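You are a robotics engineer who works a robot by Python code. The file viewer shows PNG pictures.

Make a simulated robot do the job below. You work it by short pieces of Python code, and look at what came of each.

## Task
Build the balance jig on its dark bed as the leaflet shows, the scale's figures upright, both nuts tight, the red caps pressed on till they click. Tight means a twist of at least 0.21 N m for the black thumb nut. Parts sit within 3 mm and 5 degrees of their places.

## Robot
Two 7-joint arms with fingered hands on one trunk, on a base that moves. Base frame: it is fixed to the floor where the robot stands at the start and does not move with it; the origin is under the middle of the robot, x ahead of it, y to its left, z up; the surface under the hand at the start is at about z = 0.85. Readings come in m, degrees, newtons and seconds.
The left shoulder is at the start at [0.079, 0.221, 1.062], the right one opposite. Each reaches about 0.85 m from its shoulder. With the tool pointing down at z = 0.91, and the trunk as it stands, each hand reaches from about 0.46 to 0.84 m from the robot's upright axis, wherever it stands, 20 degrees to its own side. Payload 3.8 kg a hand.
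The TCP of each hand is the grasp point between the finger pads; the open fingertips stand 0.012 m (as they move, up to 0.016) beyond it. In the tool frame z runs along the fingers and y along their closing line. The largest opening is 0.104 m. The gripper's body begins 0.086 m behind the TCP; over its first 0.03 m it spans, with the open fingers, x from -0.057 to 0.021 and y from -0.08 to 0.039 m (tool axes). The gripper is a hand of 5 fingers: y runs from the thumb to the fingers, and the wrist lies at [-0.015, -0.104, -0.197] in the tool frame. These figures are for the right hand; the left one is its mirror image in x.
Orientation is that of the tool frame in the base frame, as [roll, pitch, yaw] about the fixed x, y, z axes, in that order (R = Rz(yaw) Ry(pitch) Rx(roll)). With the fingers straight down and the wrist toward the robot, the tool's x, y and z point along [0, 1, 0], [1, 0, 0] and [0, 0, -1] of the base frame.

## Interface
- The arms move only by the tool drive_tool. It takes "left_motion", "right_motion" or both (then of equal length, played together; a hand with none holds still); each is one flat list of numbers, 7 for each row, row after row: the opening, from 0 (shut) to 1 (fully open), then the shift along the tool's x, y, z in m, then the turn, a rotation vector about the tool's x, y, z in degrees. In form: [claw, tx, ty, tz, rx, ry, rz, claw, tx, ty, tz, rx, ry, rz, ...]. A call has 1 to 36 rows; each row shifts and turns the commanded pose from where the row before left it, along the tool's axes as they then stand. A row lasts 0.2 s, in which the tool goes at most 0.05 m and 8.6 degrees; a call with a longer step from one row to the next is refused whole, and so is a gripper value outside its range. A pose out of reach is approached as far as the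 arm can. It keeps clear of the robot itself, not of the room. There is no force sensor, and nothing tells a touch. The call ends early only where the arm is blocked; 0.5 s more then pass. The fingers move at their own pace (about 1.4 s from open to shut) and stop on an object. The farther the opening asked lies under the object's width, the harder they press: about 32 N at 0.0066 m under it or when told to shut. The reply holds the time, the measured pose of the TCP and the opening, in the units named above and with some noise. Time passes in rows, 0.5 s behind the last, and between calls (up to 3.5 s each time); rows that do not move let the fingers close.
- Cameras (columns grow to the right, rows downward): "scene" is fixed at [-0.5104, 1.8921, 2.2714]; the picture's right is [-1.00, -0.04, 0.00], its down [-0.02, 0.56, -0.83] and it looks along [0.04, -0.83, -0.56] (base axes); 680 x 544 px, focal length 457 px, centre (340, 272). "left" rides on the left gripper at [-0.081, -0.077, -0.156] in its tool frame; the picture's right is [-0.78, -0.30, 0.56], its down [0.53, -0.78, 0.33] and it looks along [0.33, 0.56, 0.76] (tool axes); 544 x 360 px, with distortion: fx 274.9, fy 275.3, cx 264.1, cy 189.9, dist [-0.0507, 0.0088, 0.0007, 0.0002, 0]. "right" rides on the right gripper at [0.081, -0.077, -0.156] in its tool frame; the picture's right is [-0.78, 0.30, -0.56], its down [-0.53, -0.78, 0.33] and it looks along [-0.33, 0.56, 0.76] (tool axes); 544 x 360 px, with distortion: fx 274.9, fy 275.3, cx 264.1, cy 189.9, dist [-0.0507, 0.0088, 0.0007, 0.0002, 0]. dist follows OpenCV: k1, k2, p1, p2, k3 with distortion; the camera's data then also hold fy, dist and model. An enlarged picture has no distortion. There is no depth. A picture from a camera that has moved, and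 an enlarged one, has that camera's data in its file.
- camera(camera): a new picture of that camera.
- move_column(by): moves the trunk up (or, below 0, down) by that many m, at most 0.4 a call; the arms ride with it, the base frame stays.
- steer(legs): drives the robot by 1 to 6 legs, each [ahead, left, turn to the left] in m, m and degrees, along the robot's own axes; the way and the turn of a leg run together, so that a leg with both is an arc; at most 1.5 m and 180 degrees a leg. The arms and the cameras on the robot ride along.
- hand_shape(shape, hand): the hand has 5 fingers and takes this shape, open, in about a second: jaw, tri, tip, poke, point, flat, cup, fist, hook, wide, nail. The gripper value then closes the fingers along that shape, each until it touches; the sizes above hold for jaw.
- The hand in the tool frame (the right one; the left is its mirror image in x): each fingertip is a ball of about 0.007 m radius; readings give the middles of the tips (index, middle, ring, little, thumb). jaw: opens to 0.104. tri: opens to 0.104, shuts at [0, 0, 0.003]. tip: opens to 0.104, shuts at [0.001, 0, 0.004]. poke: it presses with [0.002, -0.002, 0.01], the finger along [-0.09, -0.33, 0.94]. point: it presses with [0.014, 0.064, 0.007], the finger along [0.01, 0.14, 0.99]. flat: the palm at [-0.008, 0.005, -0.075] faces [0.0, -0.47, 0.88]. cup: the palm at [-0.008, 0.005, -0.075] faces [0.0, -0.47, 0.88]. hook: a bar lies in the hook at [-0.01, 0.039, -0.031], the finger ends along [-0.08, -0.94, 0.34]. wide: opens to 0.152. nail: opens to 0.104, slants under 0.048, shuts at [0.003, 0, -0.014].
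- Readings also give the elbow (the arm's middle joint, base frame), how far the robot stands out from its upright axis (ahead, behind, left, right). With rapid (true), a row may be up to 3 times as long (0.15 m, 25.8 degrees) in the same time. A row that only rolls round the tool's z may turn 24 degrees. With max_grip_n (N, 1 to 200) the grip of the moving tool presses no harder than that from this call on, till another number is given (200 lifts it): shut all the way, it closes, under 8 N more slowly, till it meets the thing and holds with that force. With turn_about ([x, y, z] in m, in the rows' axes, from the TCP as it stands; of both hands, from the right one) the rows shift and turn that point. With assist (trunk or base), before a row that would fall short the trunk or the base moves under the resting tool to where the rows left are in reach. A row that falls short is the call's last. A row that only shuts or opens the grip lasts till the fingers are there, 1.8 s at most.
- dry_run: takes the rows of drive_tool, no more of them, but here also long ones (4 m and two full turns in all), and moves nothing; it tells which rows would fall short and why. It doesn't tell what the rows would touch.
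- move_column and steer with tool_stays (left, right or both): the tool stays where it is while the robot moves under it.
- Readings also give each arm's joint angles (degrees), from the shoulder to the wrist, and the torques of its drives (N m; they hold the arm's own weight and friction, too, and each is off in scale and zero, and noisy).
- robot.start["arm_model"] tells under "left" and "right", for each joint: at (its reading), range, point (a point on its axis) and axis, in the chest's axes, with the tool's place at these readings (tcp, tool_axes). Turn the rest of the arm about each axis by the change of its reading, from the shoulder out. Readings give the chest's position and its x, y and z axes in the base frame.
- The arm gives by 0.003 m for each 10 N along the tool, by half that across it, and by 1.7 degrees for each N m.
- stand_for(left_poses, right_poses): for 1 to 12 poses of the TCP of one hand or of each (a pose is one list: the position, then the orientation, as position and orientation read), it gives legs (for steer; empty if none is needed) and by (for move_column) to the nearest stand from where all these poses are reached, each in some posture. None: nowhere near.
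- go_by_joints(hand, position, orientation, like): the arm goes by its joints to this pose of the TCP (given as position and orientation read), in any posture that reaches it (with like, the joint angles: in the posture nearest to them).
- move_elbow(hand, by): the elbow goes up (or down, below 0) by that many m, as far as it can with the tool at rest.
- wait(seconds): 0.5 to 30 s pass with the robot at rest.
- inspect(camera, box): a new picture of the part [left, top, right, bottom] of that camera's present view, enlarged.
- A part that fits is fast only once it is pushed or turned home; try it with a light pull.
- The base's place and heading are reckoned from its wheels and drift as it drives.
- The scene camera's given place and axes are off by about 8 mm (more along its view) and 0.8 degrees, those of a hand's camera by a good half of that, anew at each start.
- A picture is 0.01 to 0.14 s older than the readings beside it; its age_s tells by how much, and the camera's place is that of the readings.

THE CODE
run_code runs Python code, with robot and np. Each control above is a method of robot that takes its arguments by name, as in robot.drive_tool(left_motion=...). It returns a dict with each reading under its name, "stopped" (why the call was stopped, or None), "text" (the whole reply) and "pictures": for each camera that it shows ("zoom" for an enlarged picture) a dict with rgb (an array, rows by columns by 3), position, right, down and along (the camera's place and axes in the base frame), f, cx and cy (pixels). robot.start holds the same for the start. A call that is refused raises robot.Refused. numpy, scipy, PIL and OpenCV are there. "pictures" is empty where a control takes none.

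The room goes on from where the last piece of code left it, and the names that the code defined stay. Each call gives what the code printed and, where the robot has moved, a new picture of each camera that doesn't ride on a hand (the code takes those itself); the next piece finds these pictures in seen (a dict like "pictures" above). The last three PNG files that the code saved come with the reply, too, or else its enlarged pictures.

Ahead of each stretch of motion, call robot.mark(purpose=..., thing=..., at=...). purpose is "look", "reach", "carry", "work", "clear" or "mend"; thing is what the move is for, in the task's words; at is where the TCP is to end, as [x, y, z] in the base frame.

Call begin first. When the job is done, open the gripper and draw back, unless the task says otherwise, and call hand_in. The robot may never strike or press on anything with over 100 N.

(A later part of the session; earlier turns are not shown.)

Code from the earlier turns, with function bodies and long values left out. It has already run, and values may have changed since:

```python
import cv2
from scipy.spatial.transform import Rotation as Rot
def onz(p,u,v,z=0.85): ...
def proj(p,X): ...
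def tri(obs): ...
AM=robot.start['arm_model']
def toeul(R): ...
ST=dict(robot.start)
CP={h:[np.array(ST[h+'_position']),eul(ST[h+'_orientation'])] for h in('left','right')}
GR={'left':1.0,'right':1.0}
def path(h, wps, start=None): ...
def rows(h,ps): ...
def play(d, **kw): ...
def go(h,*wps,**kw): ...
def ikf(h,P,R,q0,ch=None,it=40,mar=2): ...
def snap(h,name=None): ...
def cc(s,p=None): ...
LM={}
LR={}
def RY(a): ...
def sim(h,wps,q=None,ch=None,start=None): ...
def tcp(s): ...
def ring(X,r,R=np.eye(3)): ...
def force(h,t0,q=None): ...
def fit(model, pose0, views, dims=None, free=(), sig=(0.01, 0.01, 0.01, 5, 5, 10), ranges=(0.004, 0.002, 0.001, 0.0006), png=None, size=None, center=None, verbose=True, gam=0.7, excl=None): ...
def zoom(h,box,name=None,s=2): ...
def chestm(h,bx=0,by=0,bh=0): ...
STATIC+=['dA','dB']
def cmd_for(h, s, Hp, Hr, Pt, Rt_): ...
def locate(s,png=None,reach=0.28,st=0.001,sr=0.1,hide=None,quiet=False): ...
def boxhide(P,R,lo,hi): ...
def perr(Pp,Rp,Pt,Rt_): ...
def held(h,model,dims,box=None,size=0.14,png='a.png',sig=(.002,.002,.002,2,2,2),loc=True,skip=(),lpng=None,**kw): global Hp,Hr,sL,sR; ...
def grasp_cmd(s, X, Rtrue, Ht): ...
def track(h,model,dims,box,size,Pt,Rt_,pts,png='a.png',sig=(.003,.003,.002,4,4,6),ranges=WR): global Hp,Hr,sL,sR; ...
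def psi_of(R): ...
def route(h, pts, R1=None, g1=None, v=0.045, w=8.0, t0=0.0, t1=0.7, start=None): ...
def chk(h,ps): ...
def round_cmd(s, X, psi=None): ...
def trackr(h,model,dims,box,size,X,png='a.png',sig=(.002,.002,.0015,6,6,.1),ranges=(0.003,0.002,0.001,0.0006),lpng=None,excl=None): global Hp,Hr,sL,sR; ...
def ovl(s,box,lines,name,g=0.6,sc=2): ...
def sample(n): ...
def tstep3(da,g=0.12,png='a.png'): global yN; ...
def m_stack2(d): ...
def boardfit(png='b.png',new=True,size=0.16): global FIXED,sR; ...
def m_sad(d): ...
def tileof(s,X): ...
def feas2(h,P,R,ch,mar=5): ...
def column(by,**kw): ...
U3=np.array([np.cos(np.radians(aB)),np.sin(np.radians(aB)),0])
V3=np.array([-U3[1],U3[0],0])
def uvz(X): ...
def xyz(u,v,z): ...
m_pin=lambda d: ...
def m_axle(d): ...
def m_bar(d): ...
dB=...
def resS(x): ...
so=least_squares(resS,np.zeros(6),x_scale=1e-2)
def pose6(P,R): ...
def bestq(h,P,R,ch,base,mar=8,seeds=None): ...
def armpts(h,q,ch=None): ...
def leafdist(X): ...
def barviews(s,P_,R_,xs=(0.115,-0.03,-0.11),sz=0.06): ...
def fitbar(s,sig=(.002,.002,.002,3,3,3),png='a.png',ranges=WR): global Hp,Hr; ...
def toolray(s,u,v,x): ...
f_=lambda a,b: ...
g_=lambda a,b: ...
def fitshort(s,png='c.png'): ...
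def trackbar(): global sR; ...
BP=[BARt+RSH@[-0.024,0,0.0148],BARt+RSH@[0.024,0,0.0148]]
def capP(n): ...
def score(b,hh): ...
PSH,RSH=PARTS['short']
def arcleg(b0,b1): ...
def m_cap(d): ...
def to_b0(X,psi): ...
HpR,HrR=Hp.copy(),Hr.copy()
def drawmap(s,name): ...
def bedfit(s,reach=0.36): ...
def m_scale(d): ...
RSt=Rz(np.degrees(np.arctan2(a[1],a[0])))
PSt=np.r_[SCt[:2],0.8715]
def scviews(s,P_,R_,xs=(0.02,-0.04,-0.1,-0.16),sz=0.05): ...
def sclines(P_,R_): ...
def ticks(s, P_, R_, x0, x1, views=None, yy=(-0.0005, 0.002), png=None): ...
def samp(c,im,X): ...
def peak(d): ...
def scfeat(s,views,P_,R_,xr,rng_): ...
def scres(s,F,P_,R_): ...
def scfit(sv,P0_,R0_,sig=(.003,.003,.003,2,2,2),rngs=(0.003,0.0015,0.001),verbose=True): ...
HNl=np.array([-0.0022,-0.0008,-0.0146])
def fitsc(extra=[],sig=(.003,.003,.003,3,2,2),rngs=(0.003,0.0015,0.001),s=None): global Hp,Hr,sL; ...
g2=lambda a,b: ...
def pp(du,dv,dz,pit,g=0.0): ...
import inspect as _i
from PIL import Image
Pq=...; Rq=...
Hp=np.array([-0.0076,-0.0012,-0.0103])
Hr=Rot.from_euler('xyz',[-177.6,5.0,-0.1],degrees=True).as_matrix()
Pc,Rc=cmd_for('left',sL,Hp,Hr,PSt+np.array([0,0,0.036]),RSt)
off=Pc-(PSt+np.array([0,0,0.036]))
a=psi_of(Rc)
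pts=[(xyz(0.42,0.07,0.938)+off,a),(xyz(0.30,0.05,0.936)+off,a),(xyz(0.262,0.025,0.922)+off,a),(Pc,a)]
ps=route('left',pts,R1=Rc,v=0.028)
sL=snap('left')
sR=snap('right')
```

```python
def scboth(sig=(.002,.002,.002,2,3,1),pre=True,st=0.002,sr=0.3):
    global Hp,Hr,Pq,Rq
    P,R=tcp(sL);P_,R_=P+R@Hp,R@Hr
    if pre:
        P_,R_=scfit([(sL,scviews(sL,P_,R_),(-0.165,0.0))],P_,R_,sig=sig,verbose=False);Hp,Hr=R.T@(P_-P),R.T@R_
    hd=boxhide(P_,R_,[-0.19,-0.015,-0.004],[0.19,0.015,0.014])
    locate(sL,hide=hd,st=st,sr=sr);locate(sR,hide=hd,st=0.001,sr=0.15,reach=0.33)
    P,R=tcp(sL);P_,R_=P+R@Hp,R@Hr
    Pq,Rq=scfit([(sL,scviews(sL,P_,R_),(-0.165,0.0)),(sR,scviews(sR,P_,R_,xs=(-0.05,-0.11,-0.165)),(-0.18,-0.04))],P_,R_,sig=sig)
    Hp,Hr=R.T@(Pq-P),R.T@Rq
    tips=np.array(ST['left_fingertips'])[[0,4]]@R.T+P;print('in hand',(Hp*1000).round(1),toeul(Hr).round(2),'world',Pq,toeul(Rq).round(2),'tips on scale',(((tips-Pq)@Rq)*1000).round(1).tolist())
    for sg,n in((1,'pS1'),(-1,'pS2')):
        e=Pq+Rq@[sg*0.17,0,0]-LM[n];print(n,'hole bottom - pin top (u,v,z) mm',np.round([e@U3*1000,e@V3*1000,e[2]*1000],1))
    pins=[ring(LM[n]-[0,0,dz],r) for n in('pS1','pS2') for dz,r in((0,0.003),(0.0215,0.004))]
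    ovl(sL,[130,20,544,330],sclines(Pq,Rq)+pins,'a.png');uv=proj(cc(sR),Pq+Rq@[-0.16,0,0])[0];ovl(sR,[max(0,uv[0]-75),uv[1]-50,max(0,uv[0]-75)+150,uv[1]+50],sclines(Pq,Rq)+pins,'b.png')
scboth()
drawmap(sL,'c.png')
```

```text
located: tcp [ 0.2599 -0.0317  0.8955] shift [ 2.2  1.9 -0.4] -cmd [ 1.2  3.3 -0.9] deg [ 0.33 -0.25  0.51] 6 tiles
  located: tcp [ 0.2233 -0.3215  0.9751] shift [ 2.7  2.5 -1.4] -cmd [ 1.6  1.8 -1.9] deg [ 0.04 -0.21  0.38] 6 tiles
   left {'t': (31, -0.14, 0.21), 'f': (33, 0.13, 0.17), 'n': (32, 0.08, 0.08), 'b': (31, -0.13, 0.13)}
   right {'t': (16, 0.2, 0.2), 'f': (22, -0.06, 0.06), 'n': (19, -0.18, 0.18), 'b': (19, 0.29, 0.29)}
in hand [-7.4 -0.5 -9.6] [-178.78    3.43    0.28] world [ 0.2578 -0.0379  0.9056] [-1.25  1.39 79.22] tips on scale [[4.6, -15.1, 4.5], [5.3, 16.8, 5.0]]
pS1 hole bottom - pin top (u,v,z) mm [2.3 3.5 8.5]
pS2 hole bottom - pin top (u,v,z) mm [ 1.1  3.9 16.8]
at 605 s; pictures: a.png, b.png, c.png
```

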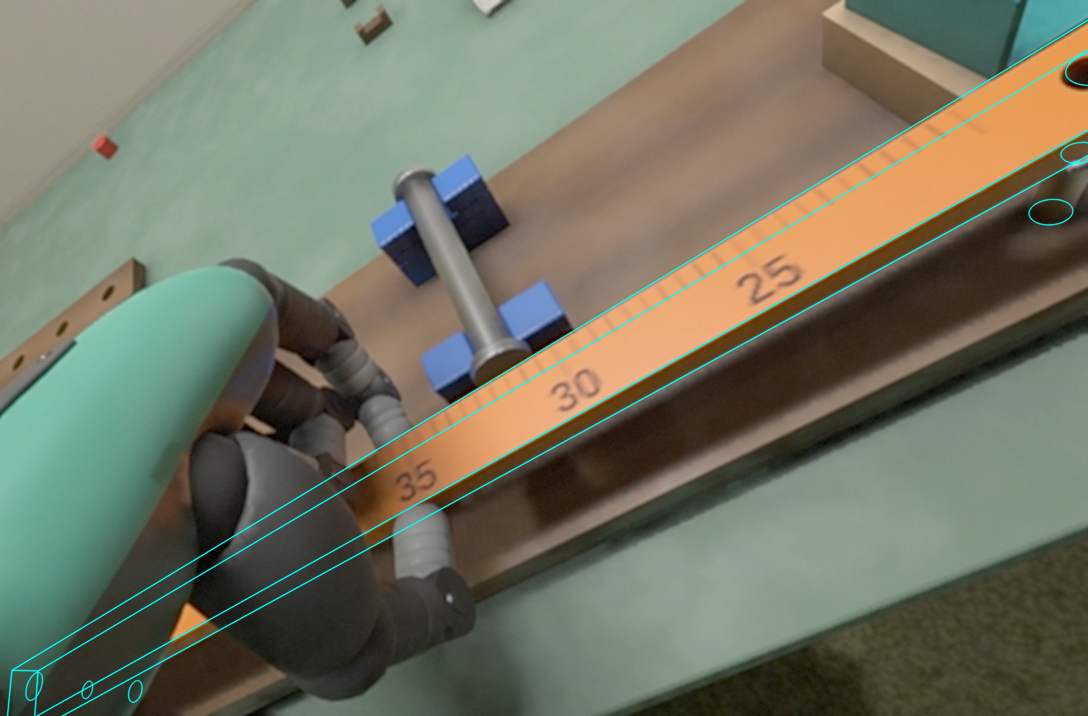

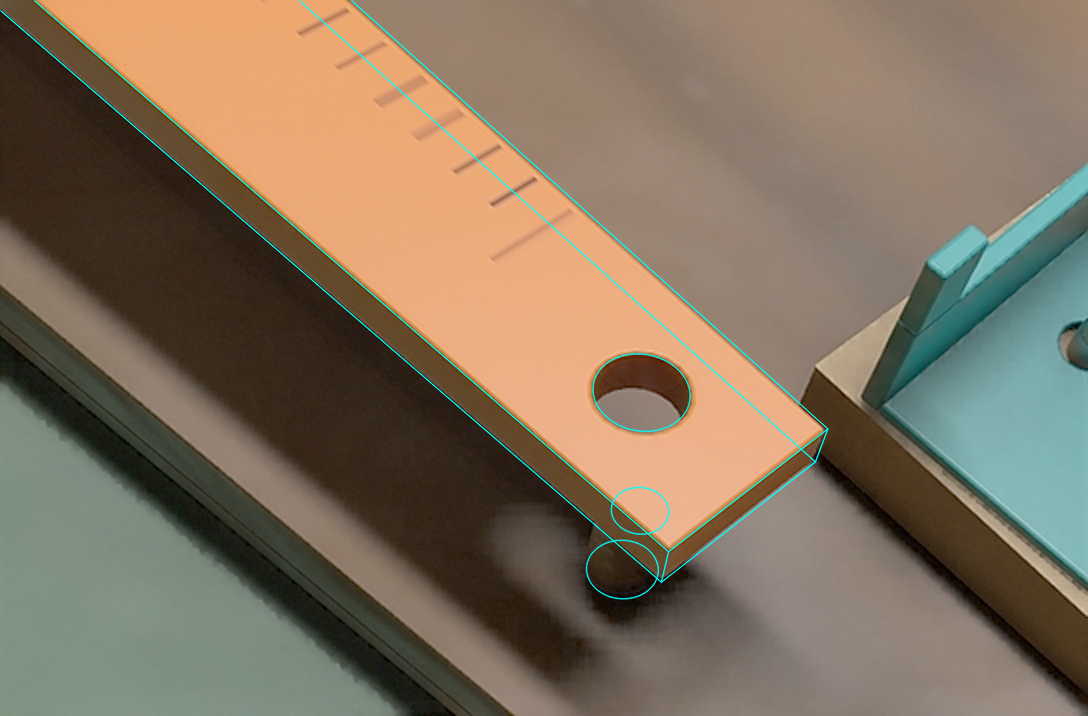

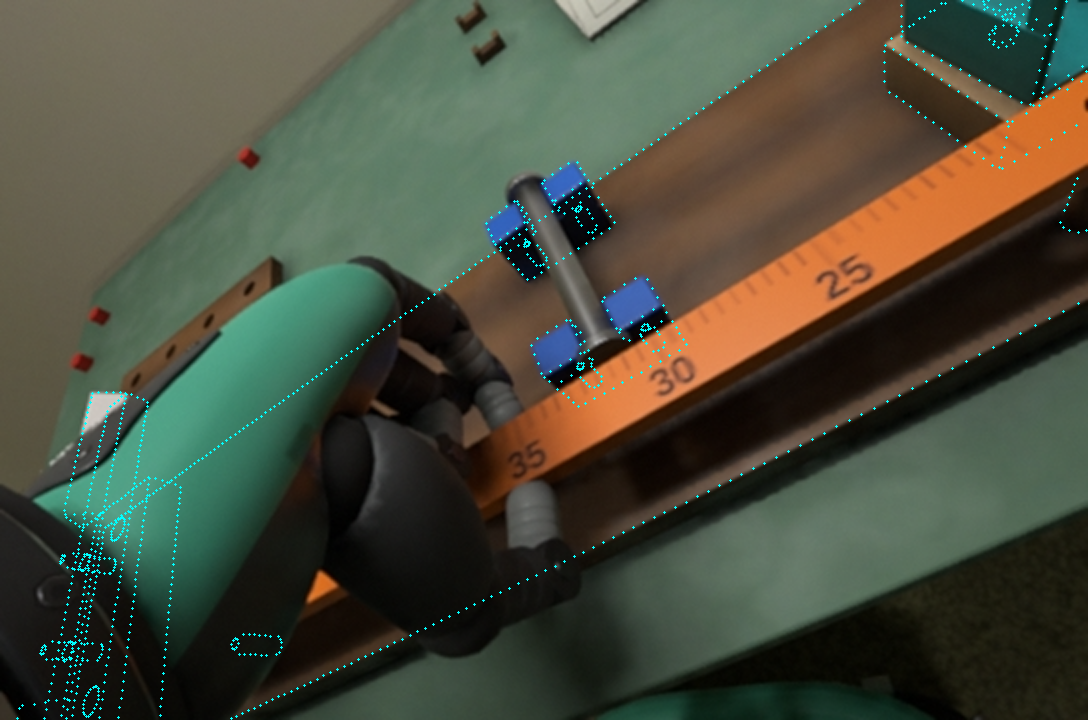

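```python
def retile():
    global sL,sR
    sL=snap('left');sR=snap('right')
Rt=RSt@Rot.from_euler('x',-0.6,degrees=True).as_matrix()
Pc,Rc=cmd_for('left',sL,Hp,Hr,PSt+np.array([0,0,0.0245]),Rt);print((Pc-CP['left'][0])*1000,toeul(Rc))
go('left',dict(P=Pc,R=Rc,n=2))
retile();scboth()
```

```text
[-2.4071 -3.0605 -9.4632] [178.3938   3.8194  79.0962]
left t 606.6 P [ 0.2556 -0.0388  0.8878] o [178.2, 3.9, 79.1] err mm [-0.7 -0.7  0.9] deg [-0.1 -0.2  0. ] w 0.0165 q [99.0, -1.0, -102.0, 121.0, 55.0, -105.0, 136.0]
  located: tcp [ 0.2574 -0.0348  0.8876] shift [1.6 2.8 0.2] -cmd [1.1 3.3 0.8] deg [ 0.06 -0.26  0.24] 6 tiles
  located: tcp [ 0.2233 -0.3212  0.9754] shift [ 2.8  2.6 -1.2] -cmd [ 1.6  2.1 -1.6] deg [ 0.04 -0.24  0.39] 6 tiles
   left {'t': (31, 0.02, 0.06), 'f': (33, -0.22, 0.22), 'n': (32, 0.04, 0.04), 'b': (31, 0.28, 0.28)}
   right {'t': (17, -0.08, 0.1), 'f': (23, -0.15, 0.15), 'n': (20, -0.08, 0.08), 'b': (20, 0.14, 0.15)}
in hand [ -7.7  -1.7 -10.6] [-179.63    4.84    0.01] world [ 0.2541 -0.0413  0.8987] [-1.48 -1.13 79.46] tips on scale [[4.9, -16.4, 3.1], [6.6, 15.7, 3.7]]
pS1 hole bottom - pin top (u,v,z) mm [-1.4 -0.5  9. ]
pS2 hole bottom - pin top (u,v,z) mm [-1.1 -0.1  2.4]
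at 607 s; pictures: scene, a.png, b.png
```

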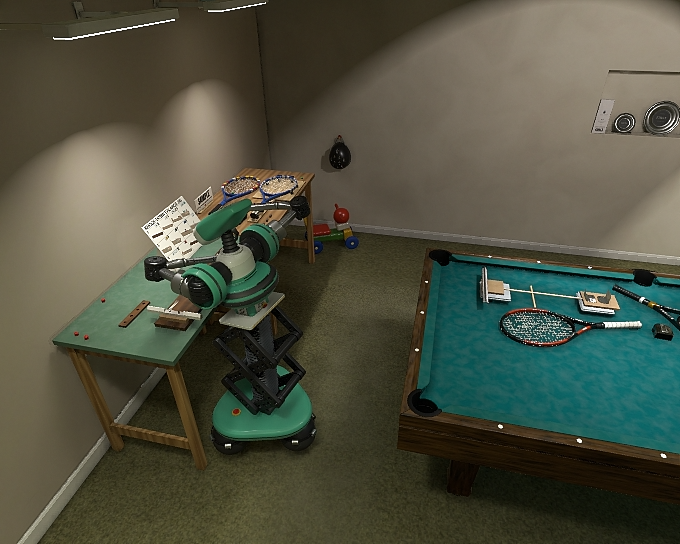

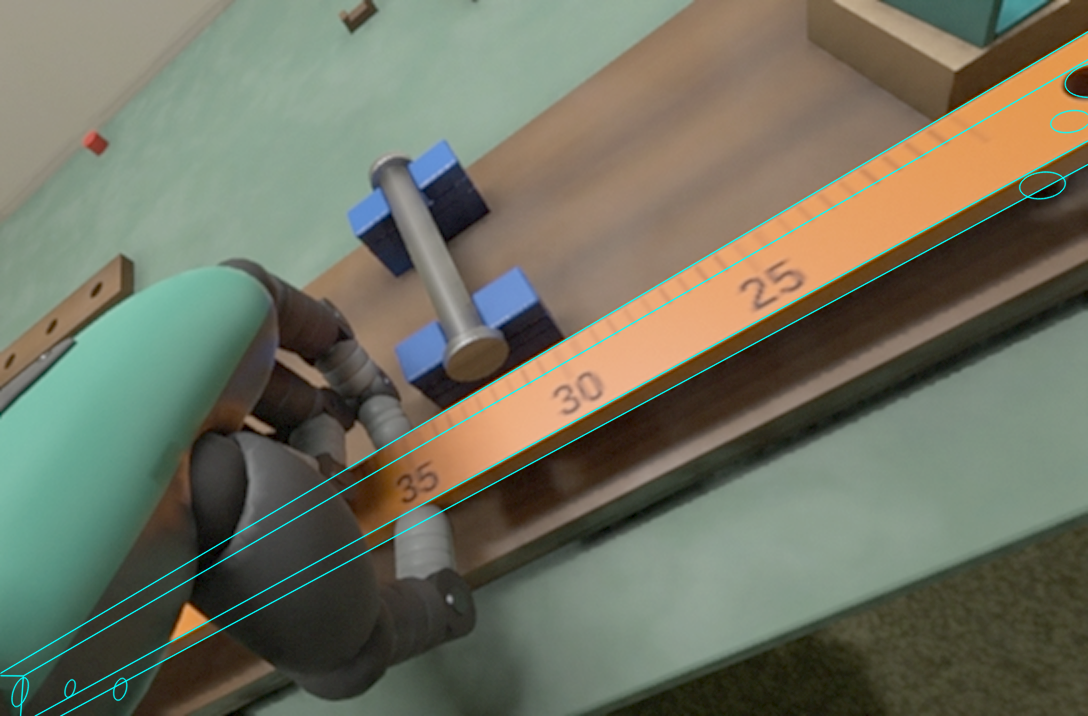

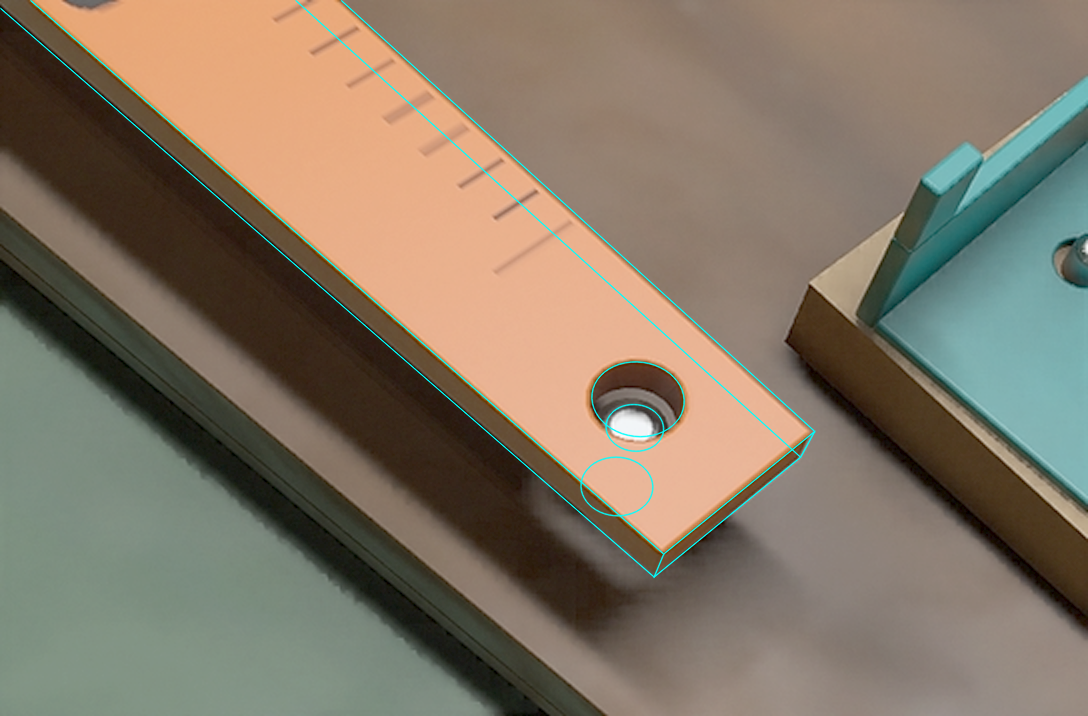

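```python
print(ST['time'],CP['left'][0],GR['left'])
P,R=CP['left'];t0L=np.array(ST['left_joint torques'])
Rn=Rot.from_rotvec(np.radians(1.2)*(RSt[:,1])).as_matrix()@R
print(toeul(R),toeul(Rn))
go('left',dict(d=0.0008*U3+0.0002*V3+np.array([0,0,-0.004]),n=1),dict(d=[0,0,-0.010],R=Rn,n=3))
print(force('left',t0L))
retile();scboth()
```

```text
606.6 [ 0.2563 -0.0381  0.8869] 0.0
[178.3938   3.8194  79.0962] [178.387    5.0194  79.0957]
left t 607.9 P [ 0.257  -0.038   0.8733] o [178.5, 4.9, 79.1] err mm [-0.1  0.   0.4] deg [ 0.1  0.1 -0. ] w 0.0165 q [99.0, -1.0, -104.0, 120.0, 53.0, -102.0, 137.0]
[ 0.4645 -0.9872 -2.3384]
  located: tcp [ 0.2589 -0.0353  0.873 ] shift [ 1.9  2.2 -0.1] -cmd [1.8 2.7 0.2] deg [ 0.26 -0.23  0.25] 6 tiles
  located: tcp [ 0.2231 -0.321   0.9756] shift [ 2.7  2.7 -1. ] -cmd [ 1.4  2.3 -1.4] deg [ 0.03 -0.21  0.39] 6 tiles
   left {'t': (31, -0.17, 0.2), 'f': (34, -0.11, 0.11), 'n': (32, 0.03, 0.03), 'b': (32, 0.23, 0.23)}
   right {'t': (17, 0.12, 0.12), 'f': (23, -0.11, 0.11), 'n': (21, -0.08, 0.08), 'b': (21, 0.09, 0.18)}
in hand [ -7.4  -1.6 -10.2] [179.26   5.86   0.12] world [ 0.2558 -0.0414  0.8838] [-2.54 -1.14 79.39] tips on scale [[4.7, -16.4, 3.1], [5.5, 14.8, 3.5]]
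pS1 hole bottom - pin top (u,v,z) mm [ 0.5 -0.3 -5.8]
pS2 hole bottom - pin top (u,v,z) mm [  0.3   0.2 -12.5]
at 608 s; pictures: scene, a.png, b.png
```

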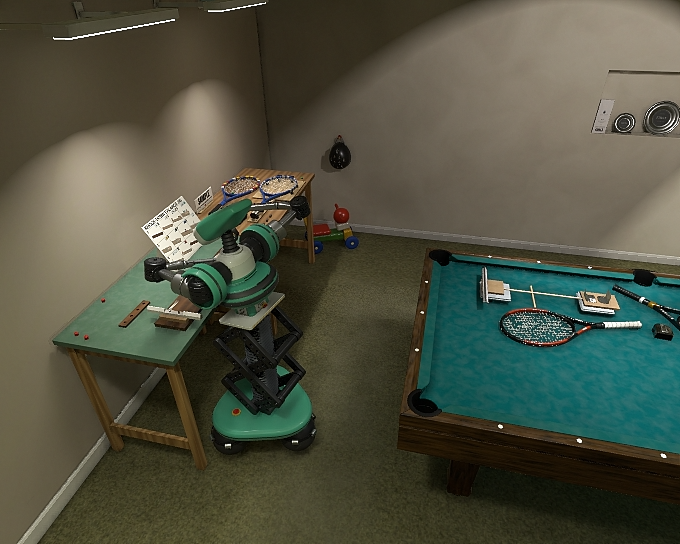

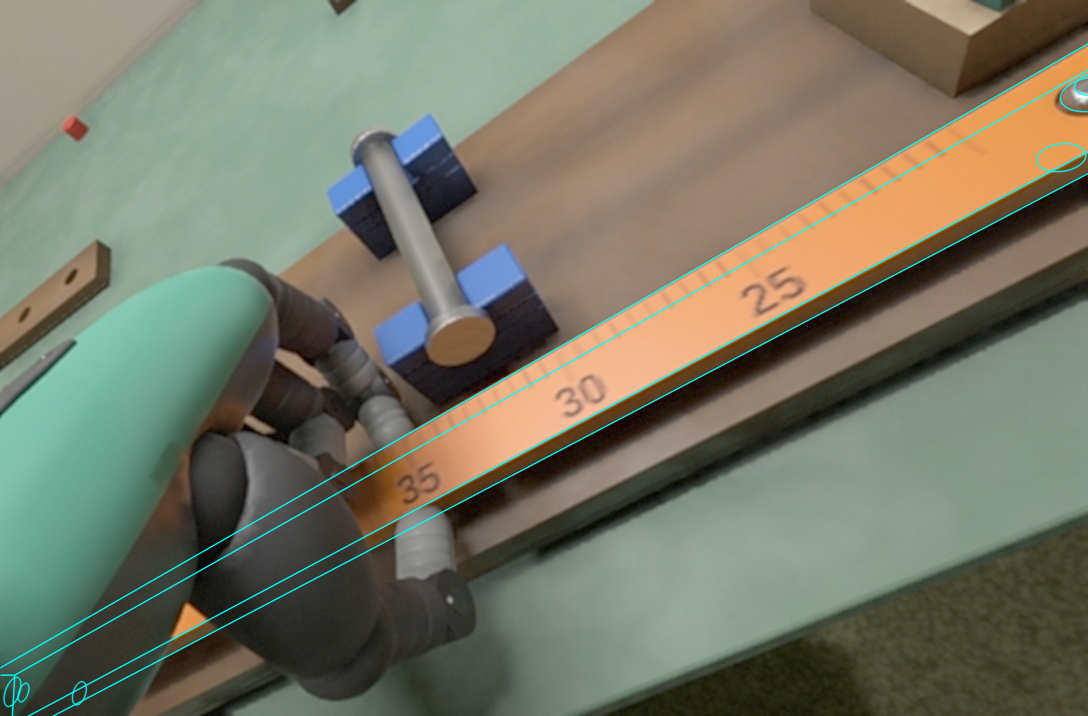

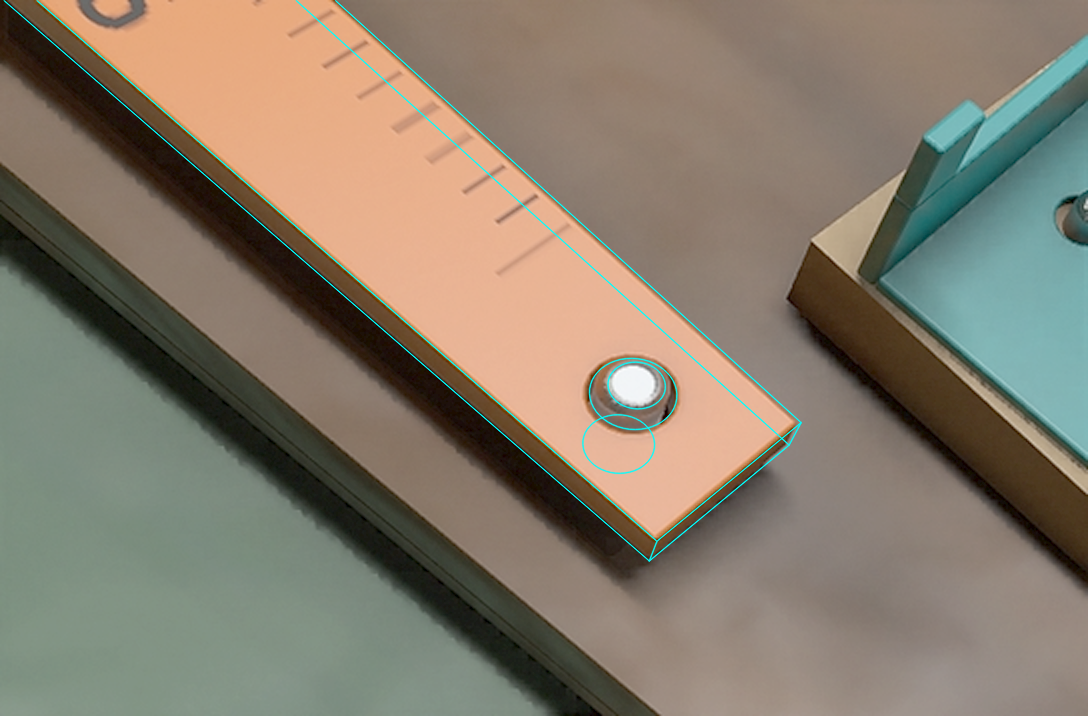

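```python
P,R=CP['left'];Pp=P+R@np.array(HNl)
Rn=Rot.from_rotvec(np.radians(1.2)*(RSt[:,0])).as_matrix()@R
Pn=Pp+np.array([0,0,-0.0095])-Rn@np.array(HNl)
go('left',dict(P=Pn,R=Rn,n=3))
print(force('left',t0L))
retile();scboth()
```

```text
left t 608.9 P [ 0.2575 -0.0384  0.8657] o [179.4, 5.2, 79.2] err mm [ 0.7 -0.4  2.4] deg [-0.2 -0.2  0. ] w 0.0162 q [98.0, -0.0, -105.0, 120.0, 52.0, -101.0, 137.0]
[ 0.0288 -1.3838 -4.5706]
  located: tcp [ 0.2586 -0.0359  0.8651] shift [1.2 1.9 0.2] -cmd [1.8 2.1 1.7] deg [ 0.23 -0.43  0.29] 6 tiles
  located: tcp [ 0.2232 -0.3211  0.9756] shift [ 3.   2.6 -1.3] -cmd [ 1.5  2.2 -1.4] deg [ 0.03 -0.23  0.38] 6 tiles
   left {'t': (31, -0.21, 0.22), 'f': (34, -0.04, 0.06), 'n': (32, 0.05, 0.06), 'b': (32, 0.2, 0.2)}
   right {'t': (18, 0.22, 0.22), 'f': (23, -0.16, 0.16), 'n': (21, -0.15, 0.15), 'b': (22, -0.02, 0.04)}
in hand [-7.3 -1.6 -9.9] [-179.96    5.69    0.02] world [ 0.2557 -0.0419  0.8755] [-0.75 -0.97 79.52] tips on scale [[4.6, -16.3, 3.7], [6.1, 14.2, 4.8]]
pS1 hole bottom - pin top (u,v,z) mm [  0.1  -0.8 -14.6]
pS2 hole bottom - pin top (u,v,z) mm [  0.7  -0.4 -20.2]
at 609 s; pictures: scene, a.png, b.png
```

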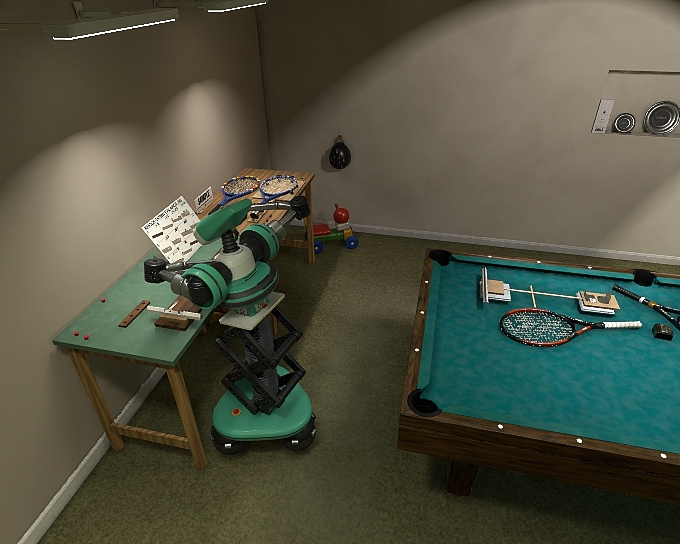

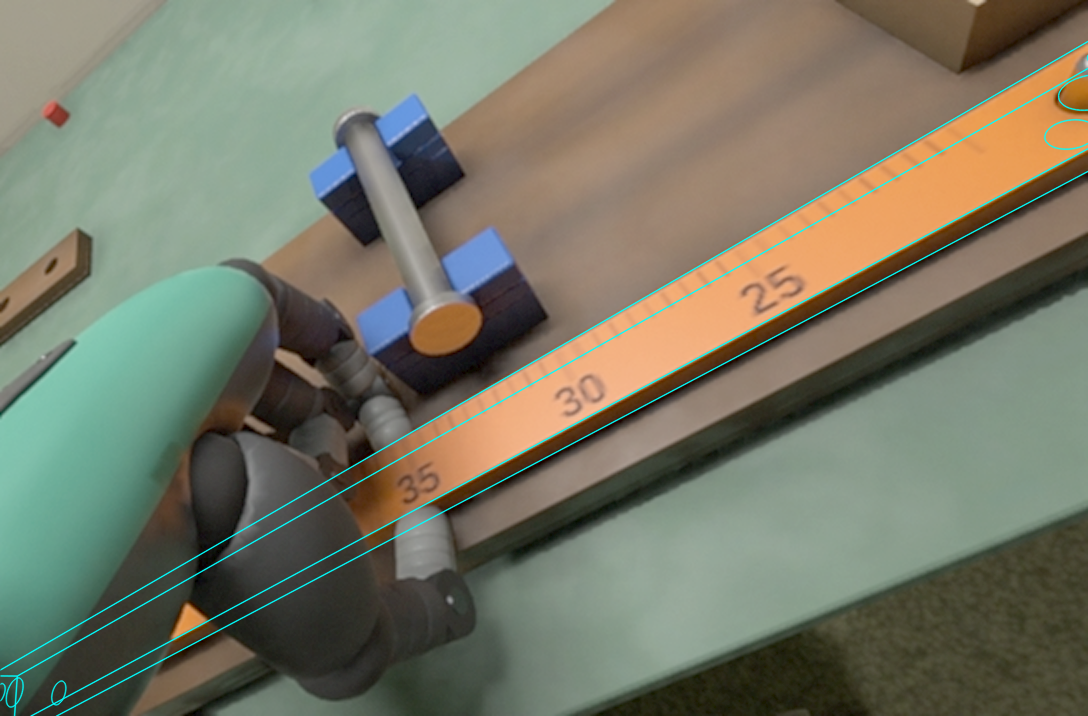

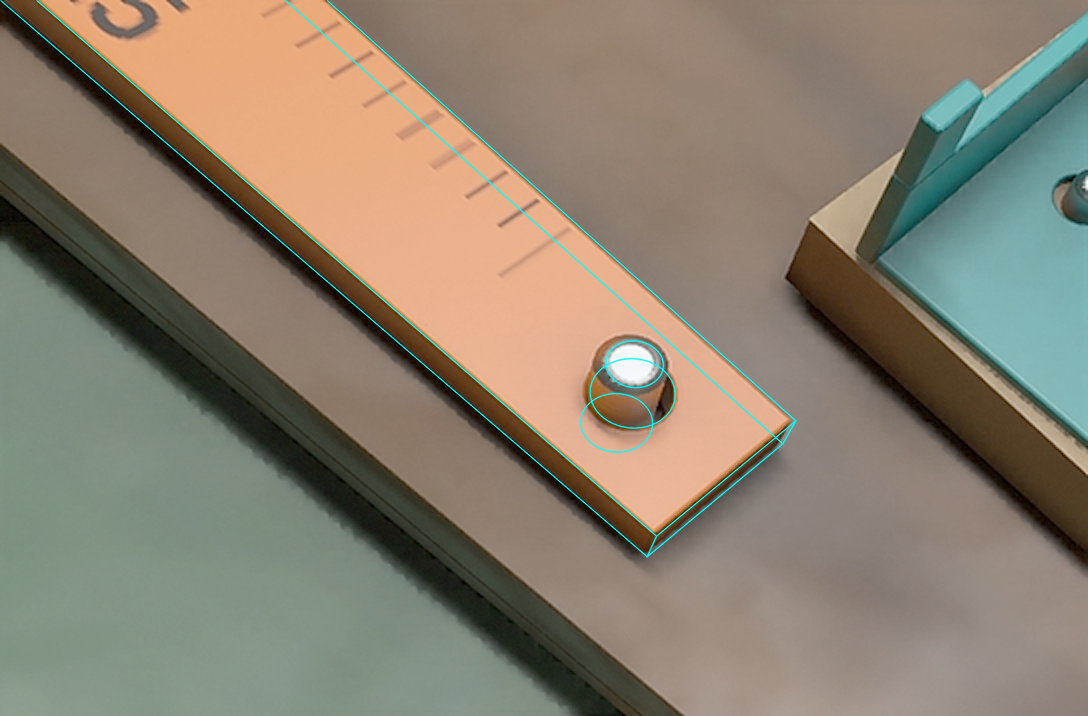

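```python
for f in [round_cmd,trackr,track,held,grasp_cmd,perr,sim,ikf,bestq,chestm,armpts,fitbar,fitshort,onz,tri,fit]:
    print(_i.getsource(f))
print({k:(LM[k].round(4).tolist(),LR[k]) for k in STATIC});print(BP,HpR,toeul(HrR))
```

```text
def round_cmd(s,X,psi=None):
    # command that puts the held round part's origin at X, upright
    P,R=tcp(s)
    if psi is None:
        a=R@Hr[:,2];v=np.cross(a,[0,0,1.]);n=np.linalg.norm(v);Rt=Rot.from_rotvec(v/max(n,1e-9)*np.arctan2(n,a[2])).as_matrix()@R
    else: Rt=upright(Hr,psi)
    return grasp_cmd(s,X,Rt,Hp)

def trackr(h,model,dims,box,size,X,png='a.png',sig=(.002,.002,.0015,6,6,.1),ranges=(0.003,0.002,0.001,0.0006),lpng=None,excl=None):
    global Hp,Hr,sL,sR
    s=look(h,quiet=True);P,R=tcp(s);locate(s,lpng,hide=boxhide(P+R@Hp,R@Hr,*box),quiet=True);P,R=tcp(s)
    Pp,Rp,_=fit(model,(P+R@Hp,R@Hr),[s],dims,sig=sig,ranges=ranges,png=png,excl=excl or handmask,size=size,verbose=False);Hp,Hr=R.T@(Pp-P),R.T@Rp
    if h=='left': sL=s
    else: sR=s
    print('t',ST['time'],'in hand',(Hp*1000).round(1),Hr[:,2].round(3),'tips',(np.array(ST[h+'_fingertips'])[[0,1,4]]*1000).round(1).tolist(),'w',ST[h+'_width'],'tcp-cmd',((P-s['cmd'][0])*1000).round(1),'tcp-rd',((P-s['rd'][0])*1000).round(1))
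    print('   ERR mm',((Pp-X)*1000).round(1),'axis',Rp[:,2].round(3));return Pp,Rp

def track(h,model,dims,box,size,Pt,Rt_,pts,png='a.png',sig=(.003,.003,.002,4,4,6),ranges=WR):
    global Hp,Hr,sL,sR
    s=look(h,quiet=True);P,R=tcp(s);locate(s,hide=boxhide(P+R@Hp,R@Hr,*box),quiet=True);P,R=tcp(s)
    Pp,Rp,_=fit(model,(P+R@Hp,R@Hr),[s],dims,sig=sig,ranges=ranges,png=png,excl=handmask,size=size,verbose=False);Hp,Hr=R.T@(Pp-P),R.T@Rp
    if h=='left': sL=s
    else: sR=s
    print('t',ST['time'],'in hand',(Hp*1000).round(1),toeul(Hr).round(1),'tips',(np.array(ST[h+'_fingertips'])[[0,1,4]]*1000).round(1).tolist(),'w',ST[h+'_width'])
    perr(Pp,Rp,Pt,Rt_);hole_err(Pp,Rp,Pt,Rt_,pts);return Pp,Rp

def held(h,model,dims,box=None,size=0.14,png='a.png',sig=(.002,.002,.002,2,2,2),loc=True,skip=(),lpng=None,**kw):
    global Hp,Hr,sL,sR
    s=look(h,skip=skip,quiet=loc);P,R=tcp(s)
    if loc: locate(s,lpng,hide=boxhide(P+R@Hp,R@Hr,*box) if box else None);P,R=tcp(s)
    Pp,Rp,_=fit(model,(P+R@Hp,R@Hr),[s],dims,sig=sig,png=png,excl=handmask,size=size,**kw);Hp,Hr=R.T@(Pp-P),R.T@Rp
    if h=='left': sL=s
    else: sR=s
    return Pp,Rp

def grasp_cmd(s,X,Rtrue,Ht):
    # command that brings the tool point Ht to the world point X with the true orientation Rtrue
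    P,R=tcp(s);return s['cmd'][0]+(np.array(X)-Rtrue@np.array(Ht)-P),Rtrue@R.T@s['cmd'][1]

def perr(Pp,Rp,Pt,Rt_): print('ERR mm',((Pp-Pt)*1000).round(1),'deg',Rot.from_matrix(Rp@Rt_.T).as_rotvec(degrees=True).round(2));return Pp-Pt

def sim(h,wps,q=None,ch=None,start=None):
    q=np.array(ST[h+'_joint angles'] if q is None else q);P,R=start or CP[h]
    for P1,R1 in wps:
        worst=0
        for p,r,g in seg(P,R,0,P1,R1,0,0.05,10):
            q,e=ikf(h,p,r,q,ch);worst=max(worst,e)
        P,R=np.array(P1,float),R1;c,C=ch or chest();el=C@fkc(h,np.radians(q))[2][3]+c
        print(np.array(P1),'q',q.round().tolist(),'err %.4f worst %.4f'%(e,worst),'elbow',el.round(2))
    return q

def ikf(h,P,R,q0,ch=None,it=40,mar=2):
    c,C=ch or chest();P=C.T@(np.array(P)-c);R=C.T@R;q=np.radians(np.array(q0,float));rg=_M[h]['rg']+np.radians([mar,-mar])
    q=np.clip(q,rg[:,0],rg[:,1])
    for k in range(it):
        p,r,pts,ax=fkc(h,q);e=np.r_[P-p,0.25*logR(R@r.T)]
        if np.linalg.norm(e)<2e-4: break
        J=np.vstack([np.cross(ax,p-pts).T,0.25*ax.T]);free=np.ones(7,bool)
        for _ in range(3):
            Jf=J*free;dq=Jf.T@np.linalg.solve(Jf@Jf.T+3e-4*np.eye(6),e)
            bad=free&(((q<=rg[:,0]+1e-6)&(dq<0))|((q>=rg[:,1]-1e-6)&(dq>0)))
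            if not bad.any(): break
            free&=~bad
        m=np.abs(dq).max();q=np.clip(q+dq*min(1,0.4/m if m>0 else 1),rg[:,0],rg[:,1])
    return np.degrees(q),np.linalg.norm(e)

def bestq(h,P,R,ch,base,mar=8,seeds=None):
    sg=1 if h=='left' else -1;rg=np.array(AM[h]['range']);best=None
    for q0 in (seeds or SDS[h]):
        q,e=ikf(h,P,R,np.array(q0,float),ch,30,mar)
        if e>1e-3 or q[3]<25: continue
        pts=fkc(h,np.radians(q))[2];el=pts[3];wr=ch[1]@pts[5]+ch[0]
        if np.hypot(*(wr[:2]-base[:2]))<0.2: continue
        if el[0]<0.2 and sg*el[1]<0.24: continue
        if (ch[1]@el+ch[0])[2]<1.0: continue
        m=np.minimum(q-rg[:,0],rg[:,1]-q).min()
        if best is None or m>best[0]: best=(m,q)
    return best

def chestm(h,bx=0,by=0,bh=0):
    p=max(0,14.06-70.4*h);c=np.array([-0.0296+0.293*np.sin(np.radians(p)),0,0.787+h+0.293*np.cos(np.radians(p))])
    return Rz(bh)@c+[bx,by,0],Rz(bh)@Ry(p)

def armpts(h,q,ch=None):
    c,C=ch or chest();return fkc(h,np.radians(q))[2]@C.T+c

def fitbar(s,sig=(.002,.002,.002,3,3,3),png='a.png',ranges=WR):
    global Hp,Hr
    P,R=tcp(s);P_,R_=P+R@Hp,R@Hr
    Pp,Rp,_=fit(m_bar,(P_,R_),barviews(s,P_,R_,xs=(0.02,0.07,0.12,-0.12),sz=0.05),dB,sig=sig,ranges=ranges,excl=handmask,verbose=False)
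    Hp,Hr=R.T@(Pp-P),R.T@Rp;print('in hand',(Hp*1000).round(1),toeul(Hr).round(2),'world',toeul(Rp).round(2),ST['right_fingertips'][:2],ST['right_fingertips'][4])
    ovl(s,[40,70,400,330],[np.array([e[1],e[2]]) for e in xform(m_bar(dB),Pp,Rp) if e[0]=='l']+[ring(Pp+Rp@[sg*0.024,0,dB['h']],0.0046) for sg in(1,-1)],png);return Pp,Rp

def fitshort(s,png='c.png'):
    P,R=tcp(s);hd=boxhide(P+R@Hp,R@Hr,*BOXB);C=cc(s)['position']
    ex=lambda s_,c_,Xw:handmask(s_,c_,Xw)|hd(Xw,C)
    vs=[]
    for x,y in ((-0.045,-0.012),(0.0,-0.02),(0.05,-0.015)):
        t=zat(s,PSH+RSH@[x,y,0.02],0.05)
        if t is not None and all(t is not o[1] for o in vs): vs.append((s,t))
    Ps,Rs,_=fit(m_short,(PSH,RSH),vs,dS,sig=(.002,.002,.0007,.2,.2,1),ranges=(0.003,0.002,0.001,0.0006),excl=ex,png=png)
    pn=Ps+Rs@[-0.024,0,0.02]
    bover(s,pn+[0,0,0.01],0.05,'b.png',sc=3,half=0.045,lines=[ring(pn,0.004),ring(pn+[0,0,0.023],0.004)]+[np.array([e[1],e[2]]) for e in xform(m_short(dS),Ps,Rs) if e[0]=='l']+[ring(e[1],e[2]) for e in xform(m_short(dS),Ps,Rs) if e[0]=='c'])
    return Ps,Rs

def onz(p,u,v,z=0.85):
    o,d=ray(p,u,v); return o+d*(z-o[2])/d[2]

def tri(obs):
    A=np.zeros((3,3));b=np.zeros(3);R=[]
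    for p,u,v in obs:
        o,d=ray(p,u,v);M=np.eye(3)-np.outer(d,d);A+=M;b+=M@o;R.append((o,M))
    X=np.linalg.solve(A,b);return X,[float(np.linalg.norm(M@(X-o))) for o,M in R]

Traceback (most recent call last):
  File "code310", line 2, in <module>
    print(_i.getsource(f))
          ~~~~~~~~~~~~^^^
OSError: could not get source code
at 609 s; pictures: none, as the robot has not moved
```

```python
print({k:(LM[k].round(4).tolist(),LR[k]) for k in STATIC});print(BP,HpR,toeul(HrR))
print(ST['robot x, y, heading'],ST['chest position'],ST['trunk travel left (down, up)'])
B=np.array(ST['robot x, y, heading']);
print(AM['left']['range'])
q=np.array(ST['left_joint angles'])
def margin(h,q): rg=np.array(AM[h]['range']);return np.minimum(q-rg[:,0],rg[:,1]-q).min()
bp=[PSH+RSH@[sg*0.024,0,0] for sg in(-1,1)];print([uvz(b).round(4) for b in bp])
for hh in (0.075,0.12,0.16,0.2):
    ch=chestm(hh,B[0],B[1],B[2]);print('h',hh,ch[0].round(3))
    for n,X,z,pss in (('c4',LM['c4'],0.842,(-70,-55,-45,-30,-15,0)),('c1',LM['c1'],0.842,(-55,-45,-30,-15,0,15)),('c2',LM['c2'],0.842,(-60,-45,-30,-15,0)),('pS1',LM['pS1'],0.875,(-140,-120,-100,-80,-60,-40,-20,0)),('bp0',bp[0],0.9,(-120,-100.6,-85,79.4)),('bp1',bp[1],0.9,(-120,-100.6,-85,79.4))):
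        o=[]
        for a in pss:
            b=bestq('left',np.array([X[0],X[1],z]),RY(a),ch,B,mar=3);o.append((a,None if b is None else round(b[0])))
        print('  ',n,o)
```

```text
{'c1': ([0.7995, 0.3451, 0.8638], 0.009), 'c2': ([0.7977, 0.0881, 0.8638], 0.009), 'c4': ([0.74, 0.3684, 0.8638], 0.009), 'pS2': ([0.2242, -0.2085, 0.8929], 0.0022), 'pS1': ([0.2867, 0.126, 0.893], 0.0022)}
[array([0.3408, 0.2336, 0.9065]), array([0.3881, 0.2251, 0.9065])] [ 0.0019 -0.0004 -0.0071] [179.6319   0.337   89.7366]
[0.0138, 0.1795, -24.2] [0.0243, 0.1809, 1.1533] [-0.225, 0.231]
[[-66.0, 170.0], [-23.0, 147.0], [-147.0, 147.0], [2.0, 144.0], [-164.0, 164.0], [-115.0, 115.0], [-172.0, 172.0]]
[array([0.2926, 0.2911, 0.8717]), array([0.3406, 0.2914, 0.8717])]
h 0.075 [0.028 0.173 1.152]
   c4 [(-70, 46), (-55, 52), (-45, 60), (-30, 66), (-15, 61), (0, 58)]
   c1 [(-55, 30), (-45, 43), (-30, 54), (-15, 61), (0, 64), (15, 55)]
   c2 [(-60, None), (-45, None), (-30, 35), (-15, 39), (0, 36)]
   pS1 [(-140, 9), (-120, None), (-100, None), (-80, None), (-60, None), (-40, None), (-20, None), (0, None)]
   bp0 [(-120, None), (-100.6, None), (-85, None), (79.4, 4)]
   bp1 [(-120, 12), (-100.6, 5), (-85, None), (79.4, None)]
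h 0.12 [0.013 0.18  1.199]
   c4 [(-70, 34), (-55, 48), (-45, 55), (-30, 65), (-15, 65), (0, 66)]
   c1 [(-55, None), (-45, None), (-30, 41), (-15, 49), (0, 53), (15, 53)]
   c2 [(-60, None), (-45, None), (-30, None), (-15, None), (0, None)]
   pS1 [(-140, 15), (-120, 8), (-100, None), (-80, None), (-60, None), (-40, None), (-20, None), (0, None)]
   bp0 [(-120, 8), (-100.6, None), (-85, None), (79.4, 4)]
   bp1 [(-120, 18), (-100.6, 11), (-85, 5), (79.4, None)]
h 0.16 [-0.     0.186  1.24 ]
   c4 [(-70, None), (-55, 35), (-45, 46), (-30, 57), (-15, 61), (0, 63)]
   c1 [(-55, None), (-45, None), (-30, None), (-15, 33), (0, 39), (15, 38)]
   c2 [(-60, None), (-45, None), (-30, None), (-15, None), (0, None)]
   pS1 [(-140, 22), (-120, 15), (-100, 9), (-80, 4), (-60, None), (-40, None), (-20, None), (0, None)]
   bp0 [(-120, 14), (-100.6, 8), (-85, None), (79.4, 7)]
   bp1 [(-120, 24), (-100.6, 17), (-85, 11), (79.4, None)]
h 0.2 [-0.013  0.192  1.28 ]
   c4 [(-70, None), (-55, None), (-45, 25), (-30, 42), (-15, 50), (0, 54)]
   c1 [(-55, None), (-45, None), (-30, None), (-15, None), (0, None), (15, None)]
   c2 [(-60, None), (-45, None), (-30, None), (-15, None), (0, None)]
   pS1 [(-140, 30), (-120, 23), (-100, 17), (-80, 11), (-60, 8), (-40, 8), (-20, None), (0, None)]
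   bp0 [(-120, 21), (-100.6, 15), (-85, 10), (79.4, 5)]
   bp1 [(-120, 31), (-100.6, 24), (-85, 19), (79.4, None)]
at 609 s; pictures: none, as the robot has not moved
```

```python
sS=snap('scene');sS['d']=so.x.copy()
t=zoom('scene',[0,400,180,544]);c=cc(sS,t)
im=(255*(cv2.resize(t['rgb'],None,fx=2,fy=2,interpolation=cv2.INTER_CUBIC)/255.)**0.6).astype(np.uint8)
Image.fromarray(im).save('a.png')
im2=im.copy()
for u,z,col in ((0.81,0,(255,0,0)),(0.83,0,(0,255,0)),(0.85,0,(0,0,255))):
    L_=np.array([xyz(u,v,z) for v in np.linspace(0.1,1.2,12)]);cv2.polylines(im2,[np.round(((proj(c,L_)+.5)*2-.5)*16).astype(np.int32)],False,col,1,cv2.LINE_AA,4)
Image.fromarray(im2).save('b.png');print(t['rgb'].shape)
```

```text
(544, 680, 3)
at 609 s; pictures: a.png, b.png
```

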